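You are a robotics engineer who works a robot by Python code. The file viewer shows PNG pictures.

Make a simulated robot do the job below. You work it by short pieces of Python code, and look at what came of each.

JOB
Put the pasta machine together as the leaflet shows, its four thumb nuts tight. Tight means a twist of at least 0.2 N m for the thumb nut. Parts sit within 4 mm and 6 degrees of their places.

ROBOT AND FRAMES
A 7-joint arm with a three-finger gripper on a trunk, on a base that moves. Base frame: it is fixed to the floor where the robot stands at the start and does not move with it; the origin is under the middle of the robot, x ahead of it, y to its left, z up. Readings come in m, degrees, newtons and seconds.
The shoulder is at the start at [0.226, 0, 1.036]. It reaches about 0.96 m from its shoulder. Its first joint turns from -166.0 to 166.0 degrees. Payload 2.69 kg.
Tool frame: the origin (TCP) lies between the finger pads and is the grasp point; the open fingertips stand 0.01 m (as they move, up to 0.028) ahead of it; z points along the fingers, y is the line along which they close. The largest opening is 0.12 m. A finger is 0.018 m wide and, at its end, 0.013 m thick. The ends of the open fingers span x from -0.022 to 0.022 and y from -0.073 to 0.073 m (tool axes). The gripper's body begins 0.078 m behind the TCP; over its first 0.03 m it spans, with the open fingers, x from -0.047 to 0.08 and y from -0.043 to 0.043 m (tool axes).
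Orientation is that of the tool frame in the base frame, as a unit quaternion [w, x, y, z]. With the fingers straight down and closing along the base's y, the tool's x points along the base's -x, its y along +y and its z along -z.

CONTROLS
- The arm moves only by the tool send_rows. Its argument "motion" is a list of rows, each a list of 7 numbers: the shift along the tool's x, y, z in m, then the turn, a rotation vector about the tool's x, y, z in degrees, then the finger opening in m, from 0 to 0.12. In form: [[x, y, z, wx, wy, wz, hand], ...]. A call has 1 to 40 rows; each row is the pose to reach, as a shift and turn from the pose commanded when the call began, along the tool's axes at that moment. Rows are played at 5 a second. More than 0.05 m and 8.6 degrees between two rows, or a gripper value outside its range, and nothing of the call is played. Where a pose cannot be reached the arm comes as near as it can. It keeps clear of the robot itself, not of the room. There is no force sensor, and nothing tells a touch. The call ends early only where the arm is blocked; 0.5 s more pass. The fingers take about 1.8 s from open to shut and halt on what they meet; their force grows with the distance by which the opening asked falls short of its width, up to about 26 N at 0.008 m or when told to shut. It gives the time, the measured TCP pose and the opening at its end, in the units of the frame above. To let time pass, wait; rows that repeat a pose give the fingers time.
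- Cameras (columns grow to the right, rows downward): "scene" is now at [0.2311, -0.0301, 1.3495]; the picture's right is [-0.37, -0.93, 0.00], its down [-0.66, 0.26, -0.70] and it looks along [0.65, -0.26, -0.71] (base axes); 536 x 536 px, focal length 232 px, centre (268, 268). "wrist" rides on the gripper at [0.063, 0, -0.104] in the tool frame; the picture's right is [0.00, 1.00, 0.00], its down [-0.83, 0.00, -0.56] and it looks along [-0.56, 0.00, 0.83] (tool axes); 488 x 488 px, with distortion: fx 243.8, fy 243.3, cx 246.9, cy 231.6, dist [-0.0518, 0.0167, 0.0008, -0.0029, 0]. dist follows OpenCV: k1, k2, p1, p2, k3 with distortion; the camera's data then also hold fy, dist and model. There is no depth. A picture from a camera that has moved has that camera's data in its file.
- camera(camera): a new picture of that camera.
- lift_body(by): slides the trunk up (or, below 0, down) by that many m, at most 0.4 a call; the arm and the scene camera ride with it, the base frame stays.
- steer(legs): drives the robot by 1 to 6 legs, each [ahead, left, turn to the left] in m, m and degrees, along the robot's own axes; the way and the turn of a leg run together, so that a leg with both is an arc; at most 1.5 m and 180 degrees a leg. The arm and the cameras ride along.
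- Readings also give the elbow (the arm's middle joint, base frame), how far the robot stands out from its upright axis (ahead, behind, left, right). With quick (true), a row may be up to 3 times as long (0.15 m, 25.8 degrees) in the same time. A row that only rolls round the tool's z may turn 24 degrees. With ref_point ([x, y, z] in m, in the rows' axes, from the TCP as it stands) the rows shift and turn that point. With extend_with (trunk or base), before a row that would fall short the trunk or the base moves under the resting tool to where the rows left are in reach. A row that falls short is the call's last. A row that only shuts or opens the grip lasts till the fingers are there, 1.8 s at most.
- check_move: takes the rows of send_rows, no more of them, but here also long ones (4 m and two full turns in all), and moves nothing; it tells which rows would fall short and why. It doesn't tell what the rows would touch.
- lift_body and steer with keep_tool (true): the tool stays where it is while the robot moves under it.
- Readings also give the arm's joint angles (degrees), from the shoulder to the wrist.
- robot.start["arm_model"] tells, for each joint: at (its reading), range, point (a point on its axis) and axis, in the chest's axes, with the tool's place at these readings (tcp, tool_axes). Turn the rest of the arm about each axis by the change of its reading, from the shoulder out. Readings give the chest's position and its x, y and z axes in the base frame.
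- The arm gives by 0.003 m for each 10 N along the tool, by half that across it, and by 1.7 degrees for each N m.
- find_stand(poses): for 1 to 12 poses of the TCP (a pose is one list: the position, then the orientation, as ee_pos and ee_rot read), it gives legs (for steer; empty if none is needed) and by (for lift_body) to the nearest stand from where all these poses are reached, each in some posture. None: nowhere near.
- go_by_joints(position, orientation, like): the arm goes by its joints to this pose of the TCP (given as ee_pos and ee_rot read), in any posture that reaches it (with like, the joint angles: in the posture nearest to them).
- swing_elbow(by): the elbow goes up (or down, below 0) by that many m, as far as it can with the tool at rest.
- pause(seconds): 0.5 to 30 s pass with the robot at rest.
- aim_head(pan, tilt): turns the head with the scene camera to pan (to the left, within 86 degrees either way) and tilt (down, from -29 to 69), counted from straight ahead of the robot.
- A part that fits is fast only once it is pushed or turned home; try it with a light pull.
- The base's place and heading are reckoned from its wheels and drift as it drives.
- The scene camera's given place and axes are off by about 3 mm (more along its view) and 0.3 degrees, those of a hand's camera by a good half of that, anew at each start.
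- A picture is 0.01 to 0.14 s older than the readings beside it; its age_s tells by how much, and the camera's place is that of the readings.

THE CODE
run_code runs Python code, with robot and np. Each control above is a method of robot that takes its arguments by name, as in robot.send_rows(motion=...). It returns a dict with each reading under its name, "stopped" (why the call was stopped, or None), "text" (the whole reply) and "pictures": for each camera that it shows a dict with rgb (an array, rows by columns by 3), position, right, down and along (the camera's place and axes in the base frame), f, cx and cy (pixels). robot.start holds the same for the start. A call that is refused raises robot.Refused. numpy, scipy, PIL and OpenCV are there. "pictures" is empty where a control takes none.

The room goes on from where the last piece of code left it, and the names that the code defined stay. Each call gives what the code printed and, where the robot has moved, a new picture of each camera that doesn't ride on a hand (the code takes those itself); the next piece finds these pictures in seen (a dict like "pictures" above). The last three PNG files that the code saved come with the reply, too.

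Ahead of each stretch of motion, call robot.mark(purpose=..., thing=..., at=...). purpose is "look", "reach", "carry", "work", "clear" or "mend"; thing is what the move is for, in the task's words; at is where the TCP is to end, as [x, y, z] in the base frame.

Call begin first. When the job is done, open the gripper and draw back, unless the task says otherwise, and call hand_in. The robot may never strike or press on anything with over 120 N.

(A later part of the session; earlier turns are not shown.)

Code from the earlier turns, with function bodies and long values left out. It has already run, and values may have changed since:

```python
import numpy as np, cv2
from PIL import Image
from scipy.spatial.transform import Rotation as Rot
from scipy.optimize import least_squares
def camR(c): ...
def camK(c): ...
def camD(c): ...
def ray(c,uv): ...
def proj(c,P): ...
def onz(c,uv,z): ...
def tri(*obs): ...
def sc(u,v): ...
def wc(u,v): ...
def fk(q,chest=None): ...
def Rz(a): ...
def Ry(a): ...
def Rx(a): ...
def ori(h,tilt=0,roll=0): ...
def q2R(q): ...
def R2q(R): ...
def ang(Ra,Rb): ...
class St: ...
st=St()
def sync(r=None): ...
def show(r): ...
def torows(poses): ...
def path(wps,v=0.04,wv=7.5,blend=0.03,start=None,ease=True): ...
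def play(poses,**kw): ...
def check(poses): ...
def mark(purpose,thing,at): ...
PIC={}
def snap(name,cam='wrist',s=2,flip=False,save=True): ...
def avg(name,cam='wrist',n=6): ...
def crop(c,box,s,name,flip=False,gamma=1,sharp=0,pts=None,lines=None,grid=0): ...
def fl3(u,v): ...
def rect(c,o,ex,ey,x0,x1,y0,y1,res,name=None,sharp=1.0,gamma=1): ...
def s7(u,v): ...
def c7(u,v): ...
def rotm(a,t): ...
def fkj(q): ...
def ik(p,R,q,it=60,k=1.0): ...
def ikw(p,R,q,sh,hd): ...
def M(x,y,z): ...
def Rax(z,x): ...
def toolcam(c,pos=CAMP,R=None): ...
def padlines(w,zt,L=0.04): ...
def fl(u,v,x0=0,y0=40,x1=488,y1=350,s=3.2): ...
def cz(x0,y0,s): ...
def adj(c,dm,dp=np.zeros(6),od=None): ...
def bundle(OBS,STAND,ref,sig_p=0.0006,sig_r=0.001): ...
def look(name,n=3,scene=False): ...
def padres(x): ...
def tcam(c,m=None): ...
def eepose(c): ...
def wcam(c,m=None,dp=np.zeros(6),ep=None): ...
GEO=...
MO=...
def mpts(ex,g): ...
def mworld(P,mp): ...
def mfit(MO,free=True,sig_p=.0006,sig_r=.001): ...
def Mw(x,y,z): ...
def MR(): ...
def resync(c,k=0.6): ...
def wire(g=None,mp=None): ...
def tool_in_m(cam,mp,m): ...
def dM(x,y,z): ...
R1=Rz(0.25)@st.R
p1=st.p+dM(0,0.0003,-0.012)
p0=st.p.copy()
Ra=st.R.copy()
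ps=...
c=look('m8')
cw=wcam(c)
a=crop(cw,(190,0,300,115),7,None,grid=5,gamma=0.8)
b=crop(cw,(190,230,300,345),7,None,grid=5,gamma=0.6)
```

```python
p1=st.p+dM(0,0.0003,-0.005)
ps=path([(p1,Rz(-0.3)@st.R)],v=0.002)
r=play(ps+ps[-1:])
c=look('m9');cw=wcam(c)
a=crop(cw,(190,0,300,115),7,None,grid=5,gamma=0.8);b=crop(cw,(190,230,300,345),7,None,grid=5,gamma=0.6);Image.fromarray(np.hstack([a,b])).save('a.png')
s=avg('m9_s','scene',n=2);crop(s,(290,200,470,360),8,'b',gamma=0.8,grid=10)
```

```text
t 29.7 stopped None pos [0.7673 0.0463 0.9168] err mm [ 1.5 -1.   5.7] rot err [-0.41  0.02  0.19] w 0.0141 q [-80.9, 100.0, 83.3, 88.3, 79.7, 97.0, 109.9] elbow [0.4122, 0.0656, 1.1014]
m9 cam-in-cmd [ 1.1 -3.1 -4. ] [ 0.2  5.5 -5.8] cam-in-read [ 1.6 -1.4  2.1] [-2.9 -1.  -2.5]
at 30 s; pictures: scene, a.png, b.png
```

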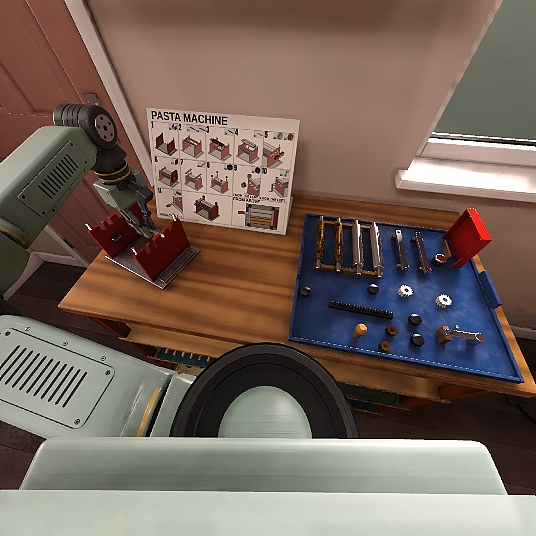

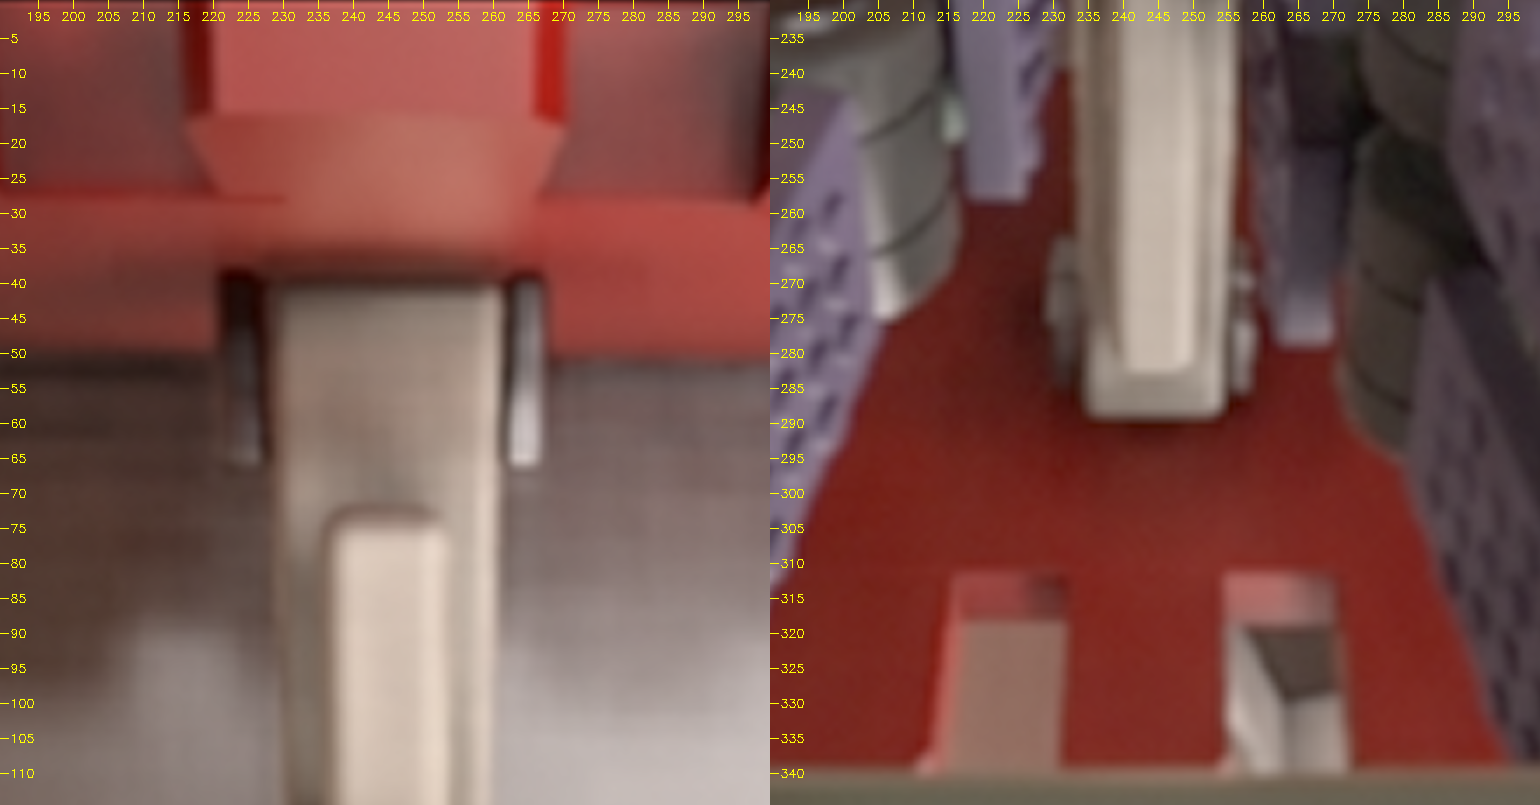

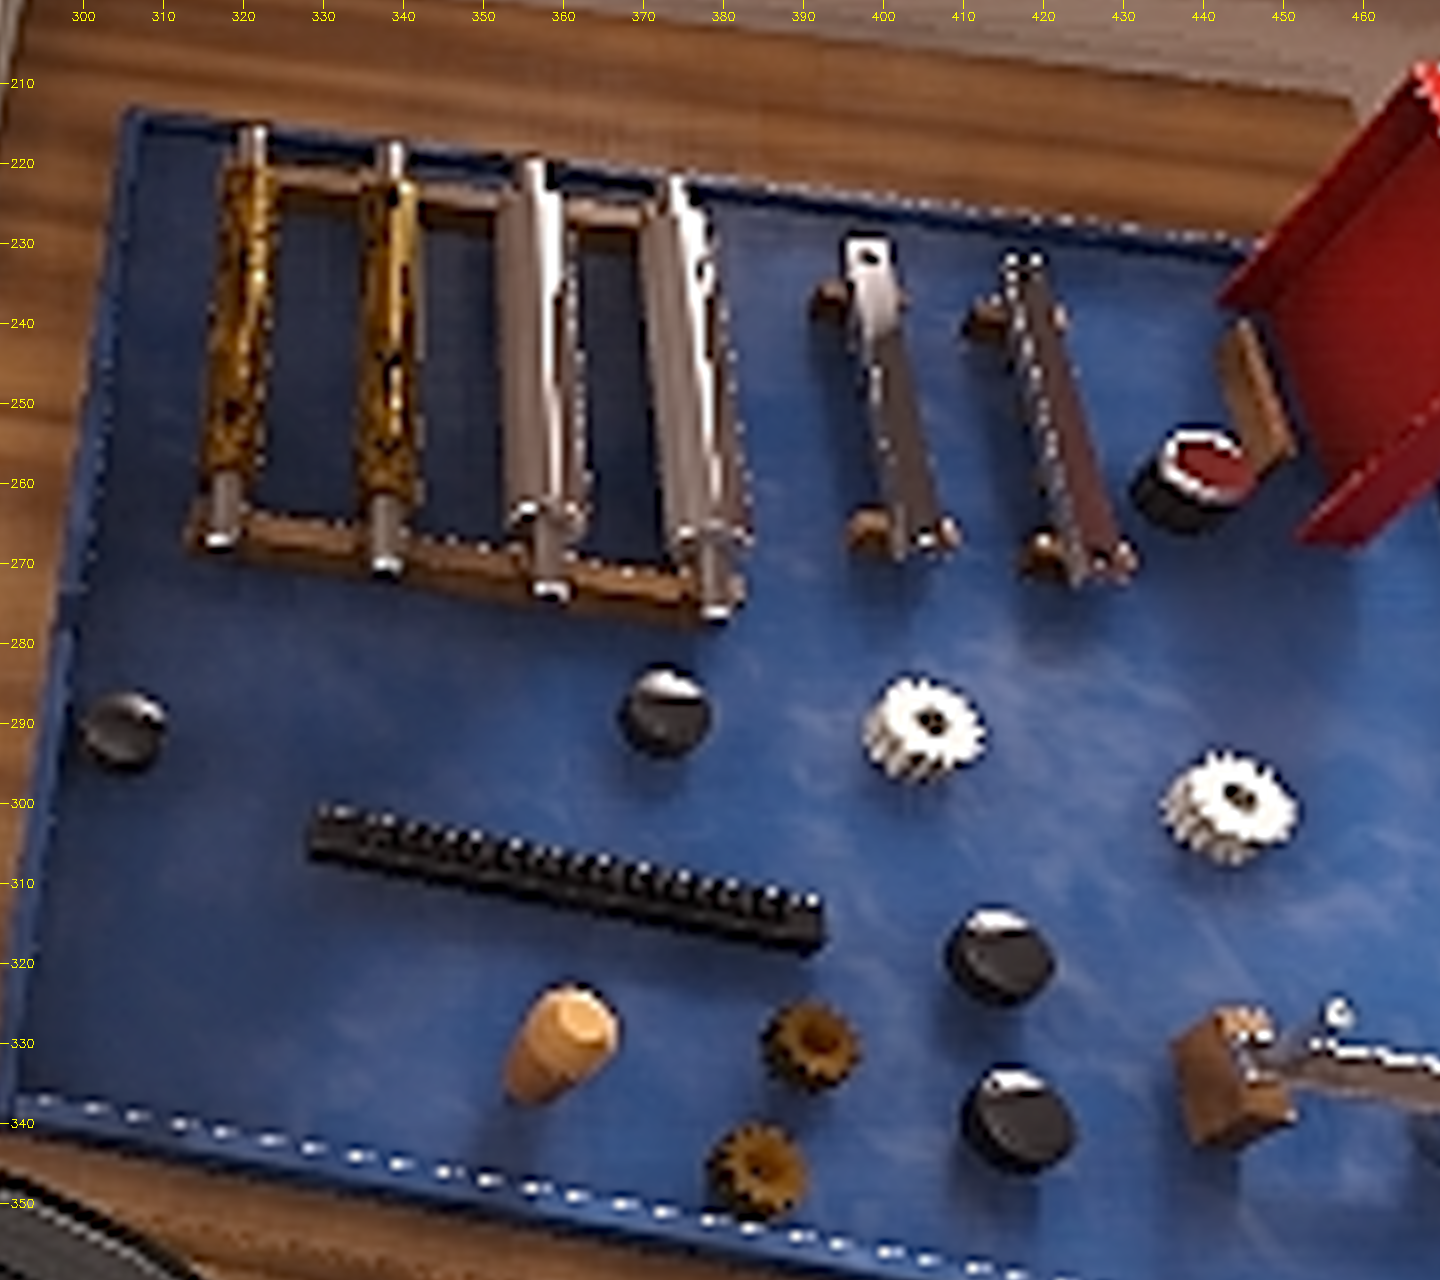

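```python
MO['m9']=[('G,y1-sw,0',(216.3,16)),('G,y2+sw,0',(270.5,17.3)),('G-bl,br+bw,bz',(222,66)),('G-bl,br-bw,bz',(267,66.3)),('G,br+bw,bz',(221,38.5)),('G,br-bw,bz',(267.7,39)),('-G,y1+sw,-sd',(215.7,311.3)),('-G,y1-sw,-sd',(232.3,311.3)),('-G,y2+sw,-sd',(254.3,311.3)),('-G,y2-sw,-sd',(270.3,311.3)),('-G,br+bw,bz',(230,285.5)),('-G,br-bw,bz',(258.3,286))]
om,g,CM=mfit(MO);MP=om.x[:4].copy();MOUNT=om.x[4:10].copy();DS=om.x[10:16].copy();GEO.update(g);GEO.update(G=.075,T=.008)
pm,Rm=tool_in_m(CM['m9'],MP,MOUNT);print(pm*1000)
SC=adj(PIC['m9_s'],DS);e8=cz(290,200,8)
cl=onz(SC,e8(314,832),0.831);cr=onz(SC,e8(821,926),0.831);print(cl,cr,np.linalg.norm(cl-cr))
cc=(cl+cr)/2;hd=np.degrees(np.arctan2(*(cl-cr)[1::-1]));print(cc,hd)
mark('clear','scraper',st.p+[0,0,0.09])
p0=st.p+[0,0,0.004];pre=np.r_[cc[:2],0.895]
ps=[(p0,st.R,0.0),(p0,st.R,0.028)]
r=play(ps)
st.p=st.p+[0.001,-0.001,0]
mark('reach','comb',np.r_[cc[:2],0.858])
ps=path([(st.p+[0,0,0.105],None,0.028,0.035),(pre+[0.03,0.1,0.11],ori(hd),0.03,0.048),(pre,ori(hd),0.03,0.035)],blend=0.05)
r=play(ps+ps[-1:])
c=look('comb1');crop(c,(140,0,360,350),4,'a',grid=10,gamma=0.6)
```

```text
cost 92.6 292 pose [0.7442 0.0565 0.933 ] -118.83472528019358 +- [0.699  0.9762 1.363  1.9514] 
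mount [ 0.2849  1.3511  0.558  -3.0418  0.9627 -0.8756] scene [ 4.9857  1.7354 -4.0611  6.5055  4.3612  2.0992]
{'G': (np.float64(74.8), np.float64(0.2)), 'T': (np.float64(7.8), np.float64(0.1)), 'WP': (np.float64(71.9), np.float64(0.3)), 'H': (np.float64(103.6), np.float64(0.5)), 'ys': (np.float64(63.5), np.float64(0.3)), 'hs': (np.float64(20.7), np.float64(0.4)), 'y1': (np.float64(38.1), np.float64(0.2)), 'y2': (np.float64(11.9), np.float64(0.1)), 'y3': (np.float64(-19.7), np.float64(0.1)), 'y4': (np.float64(-40.4), np.float64(0.2)), 'sw': (np.float64(5.8), np.float64(0.0)), 'sd': (np.float64(21.1), np.float64(0.2)), 'bf': (np.float64(-30.6), np.float64(0.2)), 'bw': (np.float64(10.1), np.float64(0.1)), 'bz': (np.float64(-45.4), np.float64(0.4)), 'bl': (np.float64(10.6), np.float64(0.1)), 'br': (np.float64(24.8), np.float64(0.2)), 'BW': (np.float64(73.7), np.float64(0.8)), 'BR': (np.float64(118.3), np.float64(1.1)), 'BL': (np.float64(-102.1), np.float64(1.4))}
m1 rms 0.37 [('G,y4-sw,-sd', [-0.5, 1.0])]
s3 rms 0.42 [('BR,BW,-H', [0.2, -1.0])]
m2 rms 0.37 [('G,bf-bw,bz', [0.5, -0.9])]
m3 rms 0.5 [('G,WP,-H', [1.3, -0.5]), ('G+T,y3-sw,-sd', [1.4, 0.0]), ('G,y2-sw,-sd', [0.1, 1.1]), ('-G,y1-sw,0', [-1.3, -0.0])]
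m9 rms 0.5 [('-G,br-bw,bz', [-1.1, -0.6])]
[ -1.5855  25.0708 -17.4201]
[ 0.5816 -0.4279  0.831 ] [ 0.5521 -0.5723  0.831 ] 0.14738869460147141
[ 0.5669 -0.5001  0.831 ] 78.44990492319492
t 30.5 stopped None pos [0.7671 0.0464 0.915 ] err mm [ 1.3 -0.9 -0.1] rot err [0.14 0.22 0.19] w 0.0285 q [-81.1, 100.1, 83.5, 88.9, 80.0, 96.7, 109.6] elbow [0.4092, 0.0656, 1.1032]
t 34.4 stopped None pos [ 0.5688 -0.5016  0.8936] err mm [ 1.9 -1.5 -1.4] rot err [-0.02 -0.16  0.19] w 0.0295 q [-28.3, 107.4, 79.9, 134.3, 70.8, 84.8, -5.1] elbow [0.6385, -0.1458, 1.1511]
comb1 cam-in-cmd [ 0.4 -4.   2.5] [ 1.1  1.2 -8.3] cam-in-read [-0.7 -1.9  1.1] [-1.7  1.5 -5. ]
at 34 s; pictures: scene, a.png
```

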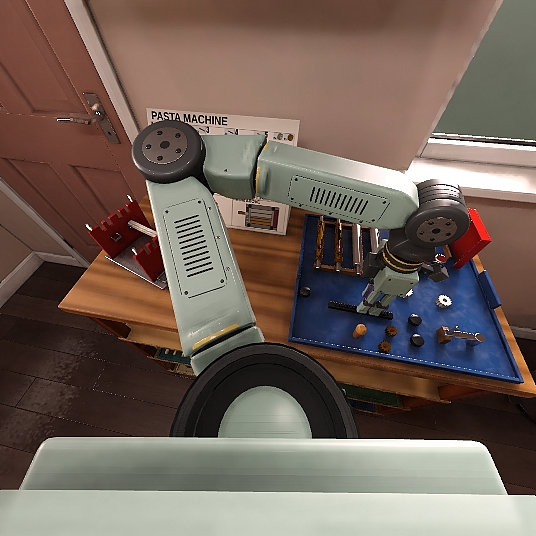

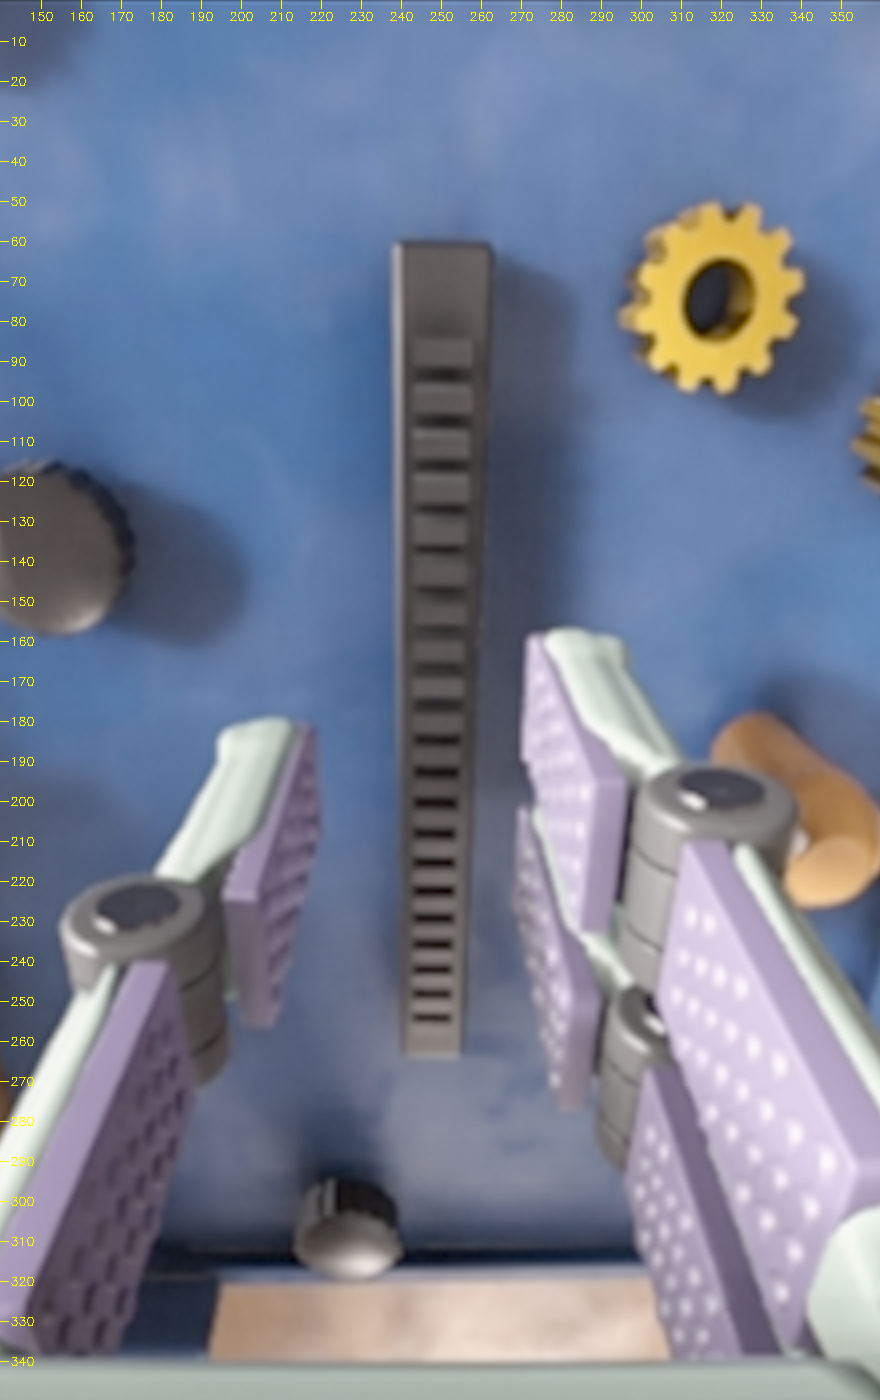

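```python
t=tcam(c);pe,Re=eepose(c);print(pe)
for z in (0.0575,0.060):
    Q=np.array([onz(t,uv,z) for uv in[(237.6,60.3),(263,60.5),(240,263.5),(255.5,263.5)]]);print(Q*1000,Q.mean(0)*1000)
    d=(Q[0]+Q[1]-Q[2]-Q[3])/2;yaw=np.degrees(np.arctan2(d[1],d[0]));print(yaw,np.linalg.norm(d))
```

```text
[ 0.5691 -0.5014  0.8931]
[[ 69.109   -3.0633  57.5   ]
 [ 69.09    10.8807  57.5   ]
 [-77.6227  -4.0306  57.5   ]
 [-77.6612   9.4656  57.5   ]] [-4.2712  3.3131 57.5   ]
0.4650996544494987 0.14674626850888645
[[ 69.1994  -3.1319  60.    ]
 [ 69.1802  11.0288  60.    ]
 [-79.8115  -4.1142  60.    ]
 [-79.8506   9.5916  60.    ]] [-5.3206  3.3436 60.    ]
0.46509965444949947 0.14902575820395986
at 34 s; pictures: none, as the robot has not moved
```

```python
resync(c,0.8)
pg=pe+Re@np.array([-0.0047,0.0033,0]);pg[2]=0.857;Rg=ori(hd)@Rz(0)
Rg=Re@Rz(0.3);Rg=Rax([0,0,-1],Rg[:,0])
ps=path([(pg+[0,0,0.014],Rg,0.026),(pg,Rg,0.024,0.015)],v=0.025)
r=play(ps+[(pg,Rg,0.0)])
c=look('comb2')
crop(c,(140,0,360,350),4,'a',grid=10,gamma=0.6)
```

```text
t 36.1 stopped None pos [ 0.568  -0.4954  0.8601] err mm [1.3 0.7 3.1] rot err [-0.09 -0.07 -0.08] w 0.014 q [-28.6, 105.4, 85.2, 136.6, 76.0, 82.0, -5.7] elbow [0.6423, -0.1442, 1.1352]
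comb2 cam-in-cmd [-1.8 -2.  -1.9] [ 2.3  4.  -2.3] cam-in-read [-0.8 -1.1  1.3] [ 0.8  2.8 -3.7]
at 36 s; pictures: scene, a.png
```

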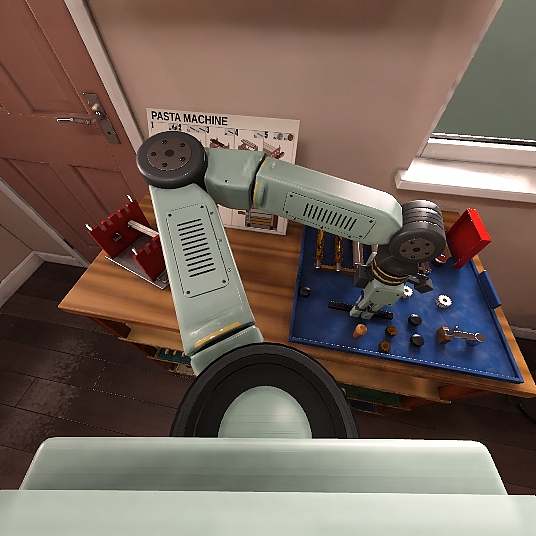

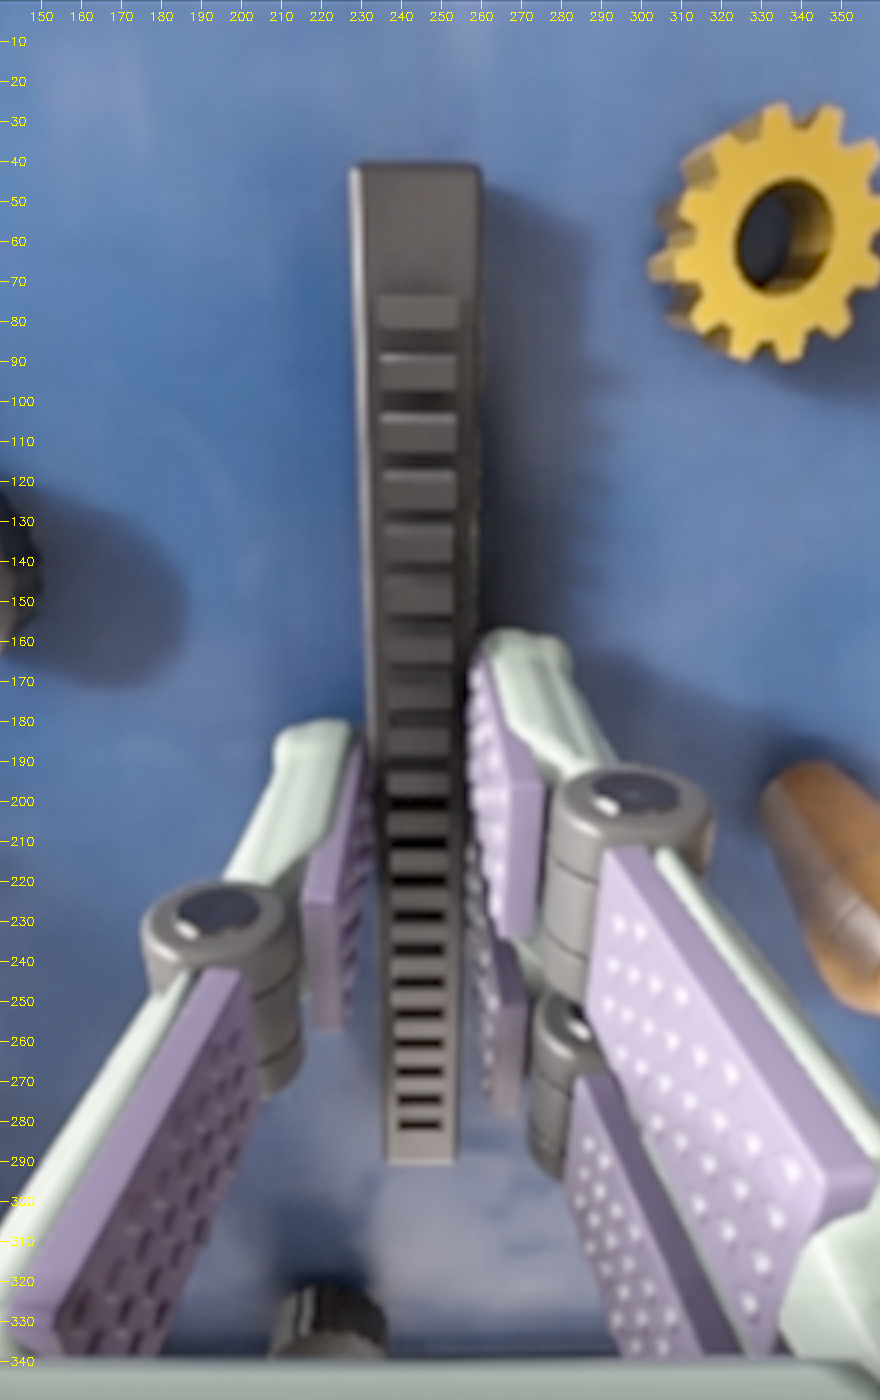

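```python
t=tcam(c)
for z in (0.022,0.023):
    Q=np.array([onz(t,uv,z) for uv in[(227.2,41),(260.5,41.3),(235.7,290.3),(254.3,290.3)]]);print(np.round(Q*1000,1).tolist(),Q.mean(0)*1000)
Rt=ori(np.degrees(MP[3])+180)@Rz(-0.2)
tgt=Mw(0.0003,-0.0300,0.033+0.008)
mark('carry','comb',Mw(0,-0.030,-0.018))
ps=path([(st.p+[0,0,0.10],None,None,0.03),(tgt+[-0.03,-0.06,0.06],Rt,None,0.048),(tgt+[0,0,0.035],Rt,None,0.03),(tgt,Rt,None,0.02)],blend=0.06);print(len(ps))
r=play(ps+ps[-1:]*2)
c=look('k1');cw=wcam(c)
crop(cw,(60,0,440,100),4,'a',grid=5,gamma=0.9);crop(cw,(0,0,488,350),3,'c',grid=10,gamma=0.8,lines=wire())
```

```text
[[74.6, -6.2, 22.0], [74.5, 7.5, 22.0], [-72.8, -6.4, 22.0], [-72.8, 7.4, 22.0]] [ 0.882   0.5685 22.    ]
[[74.7, -6.3, 23.0], [74.6, 7.6, 23.0], [-73.8, -6.5, 23.0], [-73.9, 7.4, 23.0]] [ 0.3845  0.5623 23.    ]
19
t 40.4 stopped None pos [0.7182 0.0732 0.9751] err mm [0.4 2.5 1.1] rot err [0.1  0.06 0.39] w 0.014 q [-88.5, 104.8, 78.9, 90.5, 74.9, 100.7, 113.6] elbow [0.3632, 0.0662, 1.1341]
k1 cam-in-cmd [-0.8 -1.   1.7] [ -2.9   0.5 -11.2] cam-in-read [ 1.4 -1.2  2.7] [-1.2  1.5 -4.5]
at 40 s; pictures: scene, a.png, c.png
```

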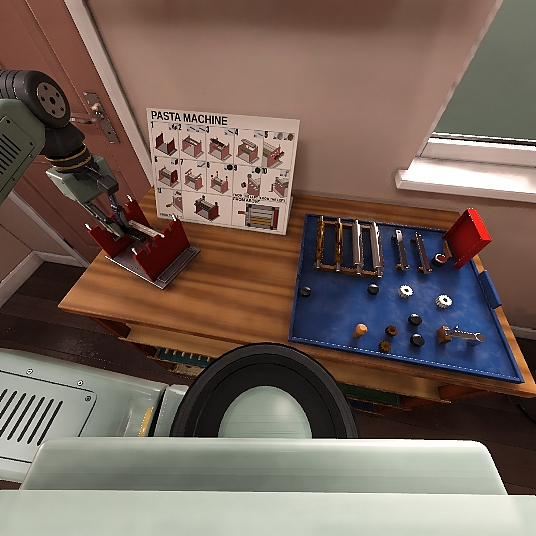

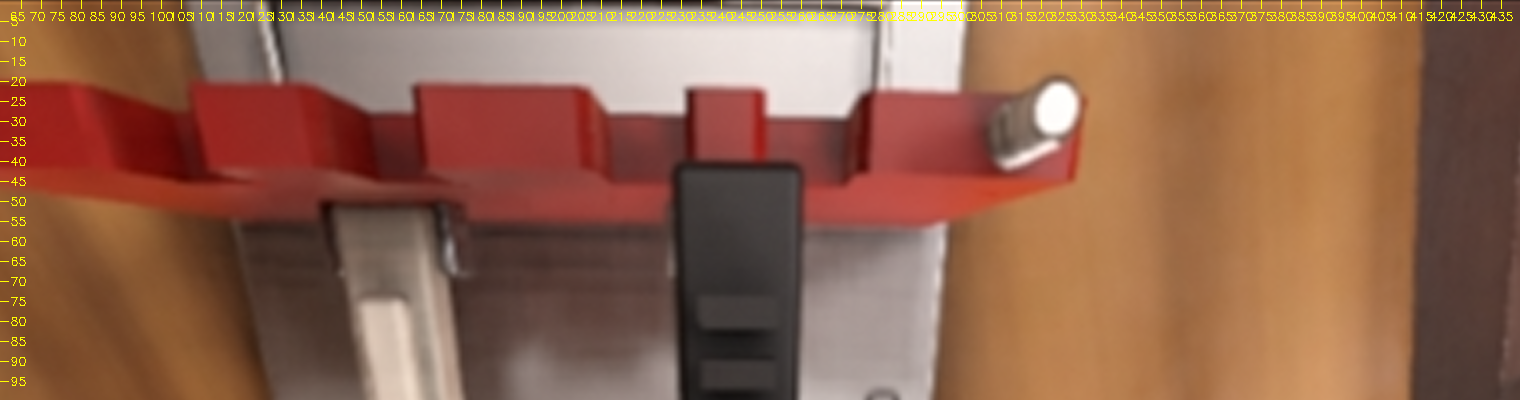

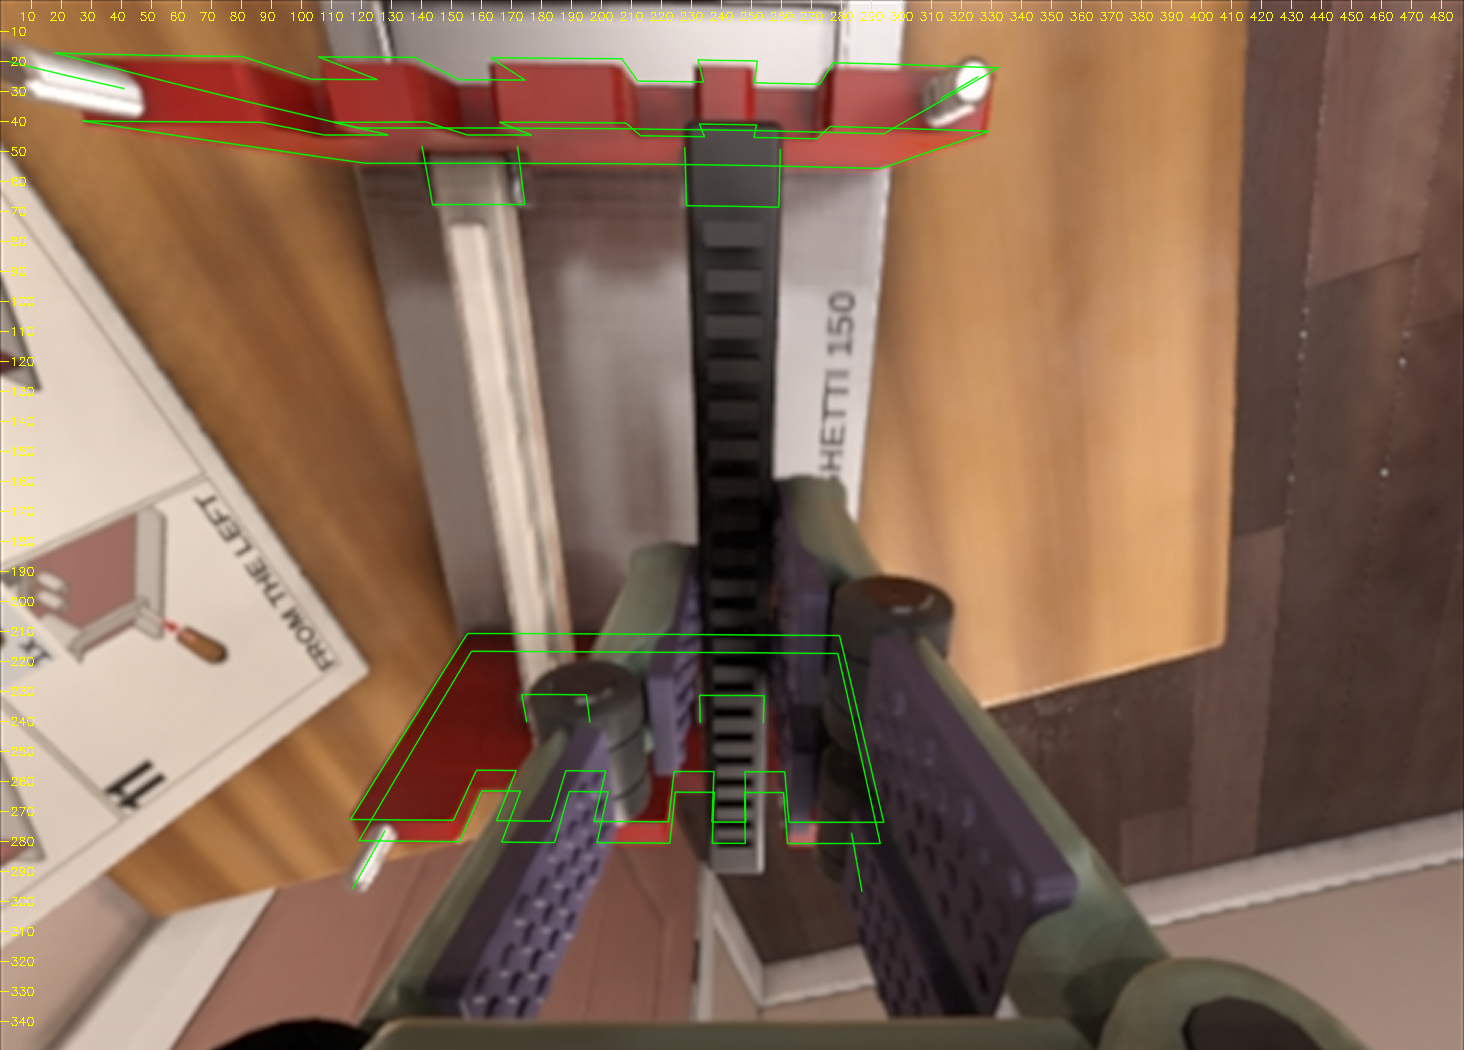

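```python
from scipy.ndimage import map_coordinates
def plate_boxes(g):
    B=[];ys=[g['WP']]+[v for k in('y1','y2','y3','y4') for v in(g[k]+g['sw'],g[k]-g['sw'])]+[-g['WP']]
    for x0,x1 in((g['G'],g['G']+g['T']),(-g['G']-g['T'],-g['G'])):
        B.append((x0,x1,-g['WP'],g['WP'],-g['H'],-g['sd']))
        for a,b in zip(ys[::2],ys[1::2]): B.append((x0,x1,b,a,-g['sd']-1e-4,0))
    return B
def box_edges(b):
    V=np.array([[x,y,z] for x in b[:2] for y in b[2:4] for z in b[4:]]);return V,[(V[i],V[j]) for i in range(8) for j in range(i+1,8) if bin(i^j).count('1')==1]
def sproj(cam,P):
    Q=(np.atleast_2d(P)-cam['position'])@camR(cam).T;ok=(Q[:,2]>0.01)&(np.hypot(Q[:,0],Q[:,1])<1.75*Q[:,2]);return proj(cam,P),ok
def render(cam,mp,boxes,s=3):
    n=cam['rgb'].shape[0];m=np.zeros((n*s,n*s),np.uint8)
    for b in boxes:
        V,E=box_edges(b)
        for f in([0,1,3,2],[4,5,7,6],[0,1,5,4],[2,3,7,6],[0,2,6,4],[1,3,7,5]):
            F=V[f];P=np.vstack([np.linspace(F[i],F[(i+1)%4],12)[:-1] for i in range(4)]);uv,ok=sproj(cam,mworld(P,mp))
            if ok.sum()>2: cv2.fillPoly(m,[np.round(((uv[ok]+.5)*s-.5)*8).astype(np.int32)],255,8,3)
    return m
def samp(img,uv): return np.stack([map_coordinates(img[...,k],[uv[...,1],uv[...,0]],order=1,mode='nearest') for k in range(3)],-1)
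def isred(c): return (c[...,0]>1.68*c[...,1])&(c[...,0]>28)&(c[...,1]-c[...,2]<0.2*c[...,0])
def track(name,mp=None,sp=(.0012,.0012,.0008),sr=(.0012,.0012,.002),rng=(5,3,2.5),excl=(),boxes=None,out='t',vmax=336,ep=None):
    c=PIC[name];mp=MP if mp is None else mp;ep=ep or eepose(c);img=c['f32'];boxes=boxes or plate_boxes(GEO);x=np.zeros(6)
    P0=[];T0=[]
    for b in boxes:
        for a,d in box_edges(b)[1]:
            L=np.linalg.norm(d-a);k=max(2,int(L/0.0012))
            for u in (np.arange(k)+.5)/k:
                if min(u,1-u)*L>0.0012: P0.append(a+(d-a)*u);T0.append((d-a)/L)
    P0=np.array(P0);T0=np.array(T0);PW=mworld(P0,mp);PW2=mworld(P0+T0*1e-4,mp)
    for R_ in rng:
        cam=wcam(c,None,x,ep);m=render(cam,mp,boxes);uv,ok=sproj(cam,PW);tg=proj(cam,PW2)-uv;tg/=np.linalg.norm(tg,axis=1)[:,None]+1e-12;nn=np.c_[-tg[:,1],tg[:,0]]
        ok&=(uv>4).all(1)&(uv[:,0]<483)&(uv[:,1]<vmax)
        for e in excl: ok&=~((uv[:,0]>e[0])&(uv[:,1]>e[1])&(uv[:,0]<e[2])&(uv[:,1]<e[3]))
        mk=lambda q:map_coordinates(m,[(q[:,1]+.5)*3-.5,(q[:,0]+.5)*3-.5],order=0)>0
        a1_,b1_=mk(uv+nn*0.9),mk(uv-nn*0.9);a2,b2=mk(uv+nn*3),mk(uv-nn*3);ok&=(a1_!=b1_)&(a1_==a2)&(b1_==b2);nn[a1_]*=-1
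        idx=np.where(ok)[0];ts=np.arange(-R_-2.5,R_+2.51,0.25);prof=samp(img,uv[idx,None]+nn[idx,None]*ts[None,:,None]);I=[];D=[]
        for i,pr in zip(idx,prof):
            ci,co=pr[:-20],pr[20:];sc_=np.linalg.norm(pr[14:-6]-pr[6:-14],axis=1)*isred(ci)*~isred(co);j=sc_.argmax()
            if sc_[j]<14 or j in(0,len(sc_)-1): continue
            dv=co[j]-ci[j];w_=np.clip((pr[j:j+21]-ci[j])@dv/(dv@dv),0,1);I.append(i);D.append(ts[j+20]-(w_.sum()-.5)*.25)
        I=np.array(I);tgt=uv[I]+nn[I]*np.array(D)[:,None];N=nn[I]
        f=lambda x:np.r_[(((proj(wcam(c,None,x,ep),PW[I])-tgt)*N).sum(1)-x[6])/1.0,x[:3]/sp,x[3:6]/sr,x[6]/.3]
        f2=lambda x:np.r_[(((proj(wcam(c,None,x[:6],ep),PW[I])-tgt)*N).sum(1)-x[6])]
        def ff(x):
            r=f2(x);s_=0.6 if R_<4 else 1.5;return np.r_[np.sign(r)*s_*np.sqrt(np.log1p((r/s_)**2))/0.9,x[:3]/sp,x[3:6]/sr,x[6]/.3]
        o=least_squares(ff,np.r_[x,0],x_scale=[.001]*6+[1]);x=o.x[:6]
    r=f2(o.x);cam=wcam(c,None,x,ep);pm,Rm=tool_in_m(cam,mp,MOUNT);c['cam']=cam;c['pm']=pm;c['Rm']=Rm
    sd=np.sqrt(np.diag(np.linalg.inv(o.jac.T@o.jac)))
    print(name,'edges',len(I),'inl',(np.abs(r)<.8).sum(),'med',np.median(np.abs(r)).round(2),'bias',o.x[6].round(2),'dx',np.round(x*1000,1),'sd',np.round(sd[:6]*1000,1),'\n  tool in frame',np.round(pm*1000,2))
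    if out:
        b=crop(cam,(0,0,488,350),3,None,grid=10,gamma=0.8,lines=wire(mp=mp))
        for u,e in zip(tgt,r): cv2.circle(b,(int(u[0]*3+1),int(u[1]*3+1)),2,(0,255,255) if abs(e)<.8 else (255,0,255),-1)
        Image.fromarray(b).save(out+'.png')
    return pm,Rm
def rv(Rm,ref=np.diag([1,-1,-1.])): return np.round(np.degrees(Rot.from_matrix(Rm@ref.T).as_rotvec()),2)
import time
for n in('m2','m3','m6','m7','m9','k1'):
    t0=time.time();pm,Rm=track(n,excl=[(165,150,325,262)]);print('  ',rv(Rm),time.time()-t0)
t=tcam(c)
Q=np.array([onz(t,uv,0.0225) for uv in[(227.5,40.6),(260.3,40.9),(235.5,290.3),(254.3,290.3)]]);print(np.round((Q@Rm.T+pm)*1000,1).tolist())
```

```text
m2 edges 517 inl 470 med 0.14 bias 0.03 dx [ 0.1 -0.5 -0.   0.8 -0.1 -0.1] sd [0.1 0.1 0.3 0.9 1.  0.4] 
  tool in frame [-0.01 26.68 41.78]
   [-0.02 -0.23  0.42] 1.8231654167175293
m3 edges 385 inl 342 med 0.23 bias -0.18 dx [-0.4 -0.4 -0.1  0.6  0.1 -0.3] sd [0.1 0.1 0.1 0.9 1.  0.4] 
  tool in frame [-1.36 27.12 -9.84]
   [0.14 0.13 0.4 ] 1.620983362197876
m6 edges 400 inl 340 med 0.22 bias -0.04 dx [-0.6  0.2  0.   0.8  0.1 -0.3] sd [0.1 0.1 0.1 0.9 1.  0.4] 
  tool in frame [-1.23 25.45 -8.91]
   [ 0.23  0.03 -0.12] 1.5990567207336426
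m7 edges 361 inl 335 med 0.2 bias -0.39 dx [-0.7 -0.3 -0.1  1.1  0.4 -0.6] sd [0.1 0.1 0.2 0.9 1.  0.4] 
  tool in frame [ -1.27  25.77 -12.96]
   [ 0.36  0.97 -0.12] 1.6275179386138916
m9 edges 319 inl 303 med 0.21 bias -0.33 dx [ 0.   0.4  0.4  0.6  0.  -0.7] sd [0.1 0.1 0.2 0.9 1.  0.4] 
  tool in frame [ -1.74  24.96 -16.73]
   [ 0.08 -0.3   0.45] 1.5778534412384033
k1 edges 567 inl 512 med 0.19 bias -0.07 dx [-0.9 -0.3  0.1  1.2 -0.3  0.7] sd [0.1 0.1 0.2 0.8 1.  0.4] 
  tool in frame [ -0.63 -31.55  40.94]
   [-0.14  0.1   0.58] 1.6971771717071533
[[74.0, -24.7, 18.3], [74.1, -38.3, 18.3], [-74.0, -25.8, 18.6], [-73.9, -39.7, 18.6]]
at 40 s; pictures: t.png
```

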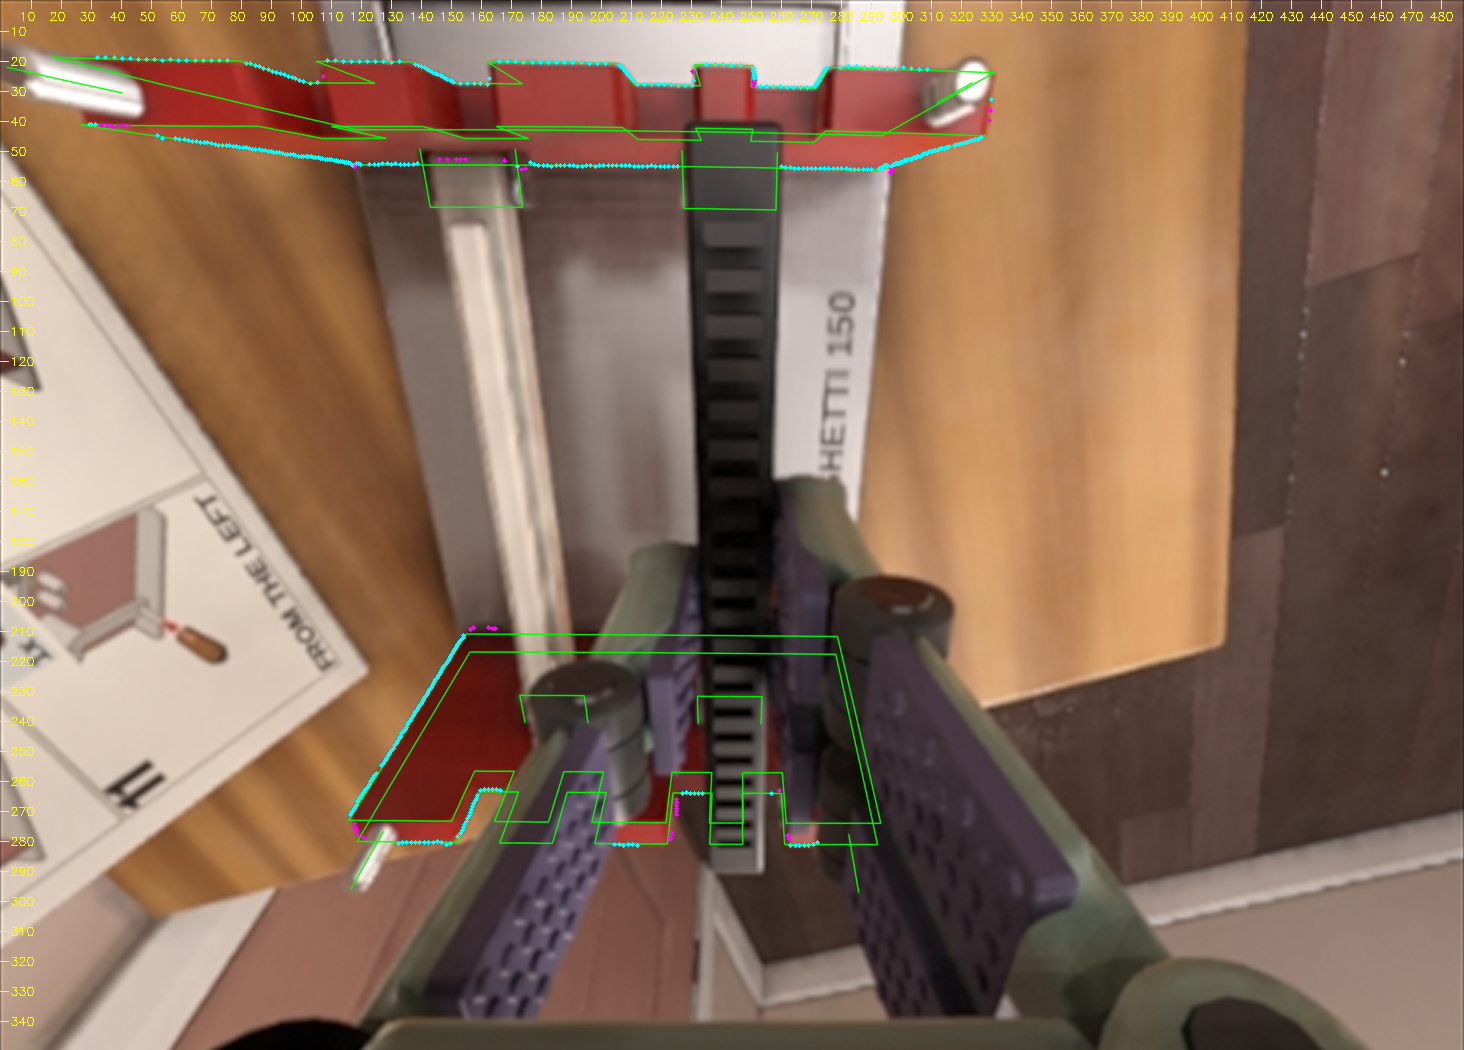

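```python
p1=st.p+dM(0,0.0012,-0.003);R1=Rz(-0.5)@st.R
p2=p1+[0,0,-0.043]
ps=path([(p1,R1),(p2,R1)],v=0.014,blend=0.002)
r=play(ps+ps[-1:]*2)
c=look('k2');pm,Rm=track('k2',excl=[(165,150,325,262)],out=None);print(rv(Rm))
print(np.round((Q@Rm.T+pm)*1000,1).tolist())
cw=c['cam'];a=crop(cw,(190,0,300,115),7,None,grid=5,gamma=0.7);b=crop(cw,(190,230,300,345),7,None,grid=5,gamma=0.5);Image.fromarray(np.hstack([a,b])).save('a.png')
```

```text
t 41.9 stopped None pos [0.7176 0.0702 0.9319] err mm [-1.2  0.   3.9] rot err [ 0.92 -0.66  0.06] w 0.014 q [-89.3, 101.6, 81.6, 94.3, 78.6, 96.9, 112.7] elbow [0.3617, 0.0734, 1.1108]
k2 cam-in-cmd [ 2.7 -1.1 -2. ] [  2.2 -18.4  -7. ] cam-in-read [ 0.2 -2.4  0.6] [-0.1  1.2 -5.9]
k2 edges 537 inl 478 med 0.28 bias -0.27 dx [ 0.3  0.4  0.3  1.5 -0.3 -0.4] sd [0.1 0.  0.1 0.8 1.  0.4] 
  tool in frame [  0.46 -29.35  -1.03]
[ 0.11  1.18 -0.26]
[[74.8, -23.5, -25.1], [74.7, -37.1, -25.1], [-73.3, -22.4, -22.0], [-73.4, -36.4, -22.0]]
at 42 s; pictures: scene, a.png
```

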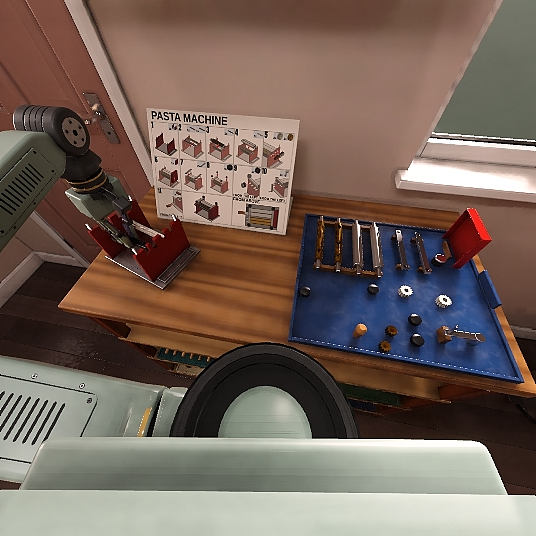

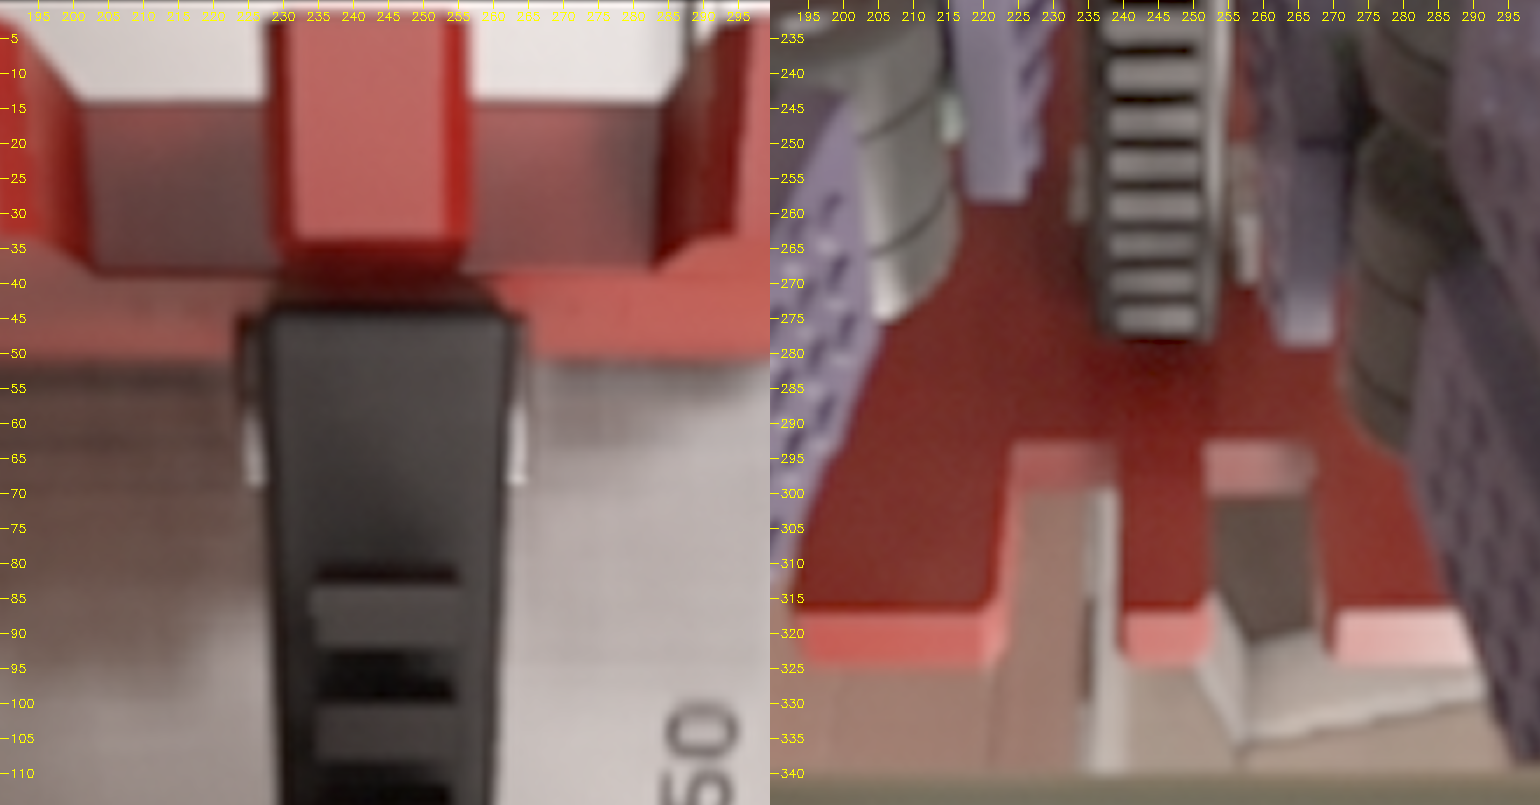

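```python
p0=st.p.copy();Ra=st.R.copy()
ps=[(p0+dM(0,-0.0002,0.002),Rz(0.15)@Ra,0),(p0+dM(0,-0.0006,0.0025),Rz(0.45)@Ra,0),(p0+dM(0,-0.0011,0.0025),Rz(0.8)@Ra,0),(p0+dM(0,-0.0011,0.001),Rz(0.8)@Ra,0),(p0+dM(0,-0.001,-0.001),Rz(0.7)@Ra,0),(p0+dM(0,-0.0009,-0.004),Rz(0.6)@Ra,0),(p0+dM(0,-0.0009,-0.006),Rz(0.55)@Ra,0),(p0+dM(0,-0.0009,-0.006),Rz(0.55)@Ra,0)]
r=play(ps)
c=look('k3');pm,Rm=track('k3',excl=[(165,150,325,262)],out=None);print(rv(Rm))
cw=c['cam'];a=crop(cw,(190,0,300,115),7,None,grid=5,gamma=0.7);b=crop(cw,(190,230,300,345),7,None,grid=5,gamma=0.5);Image.fromarray(np.hstack([a,b])).save('a.png')
```

```text
t 43.6 stopped None pos [0.7173 0.0723 0.9246] err mm [-0.7  1.7  2.6] rot err [ 0.39 -0.43 -0.08] w 0.014 q [-89.6, 101.1, 82.0, 94.4, 78.7, 96.5, 112.5] elbow [0.3601, 0.074, 1.11]
k3 cam-in-cmd [ 0.1 -0.4 -1.1] [ 5.9 -9.1 -3.4] cam-in-read [ 0.2 -2.3  0.9] [ 2.5  0.5 -4.8]
k3 edges 475 inl 422 med 0.23 bias -0.21 dx [-0.6 -0.7  1.   0.8 -0.   0.8] sd [0.1 0.  0.1 0.8 1.  0.4] 
  tool in frame [  0.22 -30.82  -7.76]
[0.25 0.59 0.18]
at 44 s; pictures: scene, a.png
```

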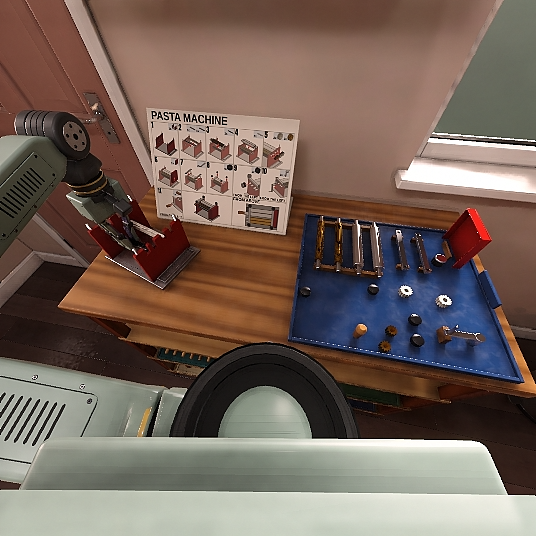

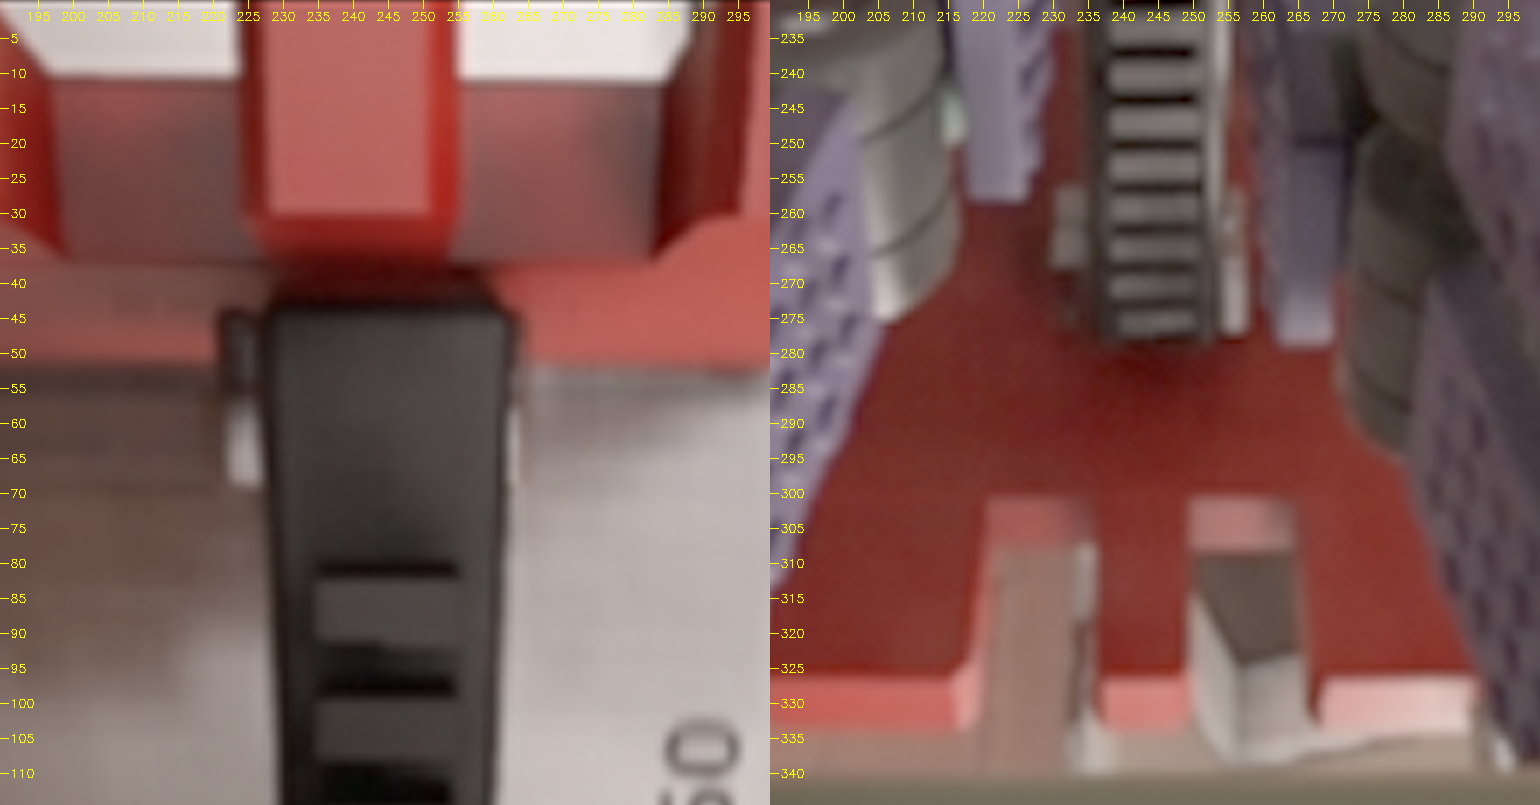

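```python
ps=path([(st.p+dM(0,0.0005,-0.006),Rz(0.15)@st.R)],v=0.002)
r=play(ps+ps[-1:])
c=look('k4');pm,Rm=track('k4',excl=[(165,150,325,262)],out=None);print(rv(Rm))
cw=c['cam'];a=crop(cw,(190,0,300,115),7,None,grid=5,gamma=0.7);b=crop(cw,(190,230,300,345),7,None,grid=5,gamma=0.5);Image.fromarray(np.hstack([a,b])).save('a.png')
```

```text
t 45.0 stopped None pos [0.7182 0.0715 0.919 ] err mm [-0.3  1.1  3. ] rot err [ 0.65 -0.41 -0.07] w 0.014 q [-89.6, 100.8, 82.5, 94.7, 79.2, 96.1, 112.3] elbow [0.3575, 0.0759, 1.1063]
k4 cam-in-cmd [ 1.1  0.8 -2.5] [  3.3 -12.5  -2.6] cam-in-read [ 0.5 -0.2 -0.4] [ 2.3  0.9 -3.8]
k4 edges 412 inl 368 med 0.17 bias -0.11 dx [-0.1 -0.2  1.1  1.  -0.4  0.3] sd [0.1 0.  0.2 0.8 1.  0.4] 
  tool in frame [  0.   -30.48 -12.62]
[0.12 0.82 0.28]
at 45 s; pictures: scene, a.png
```

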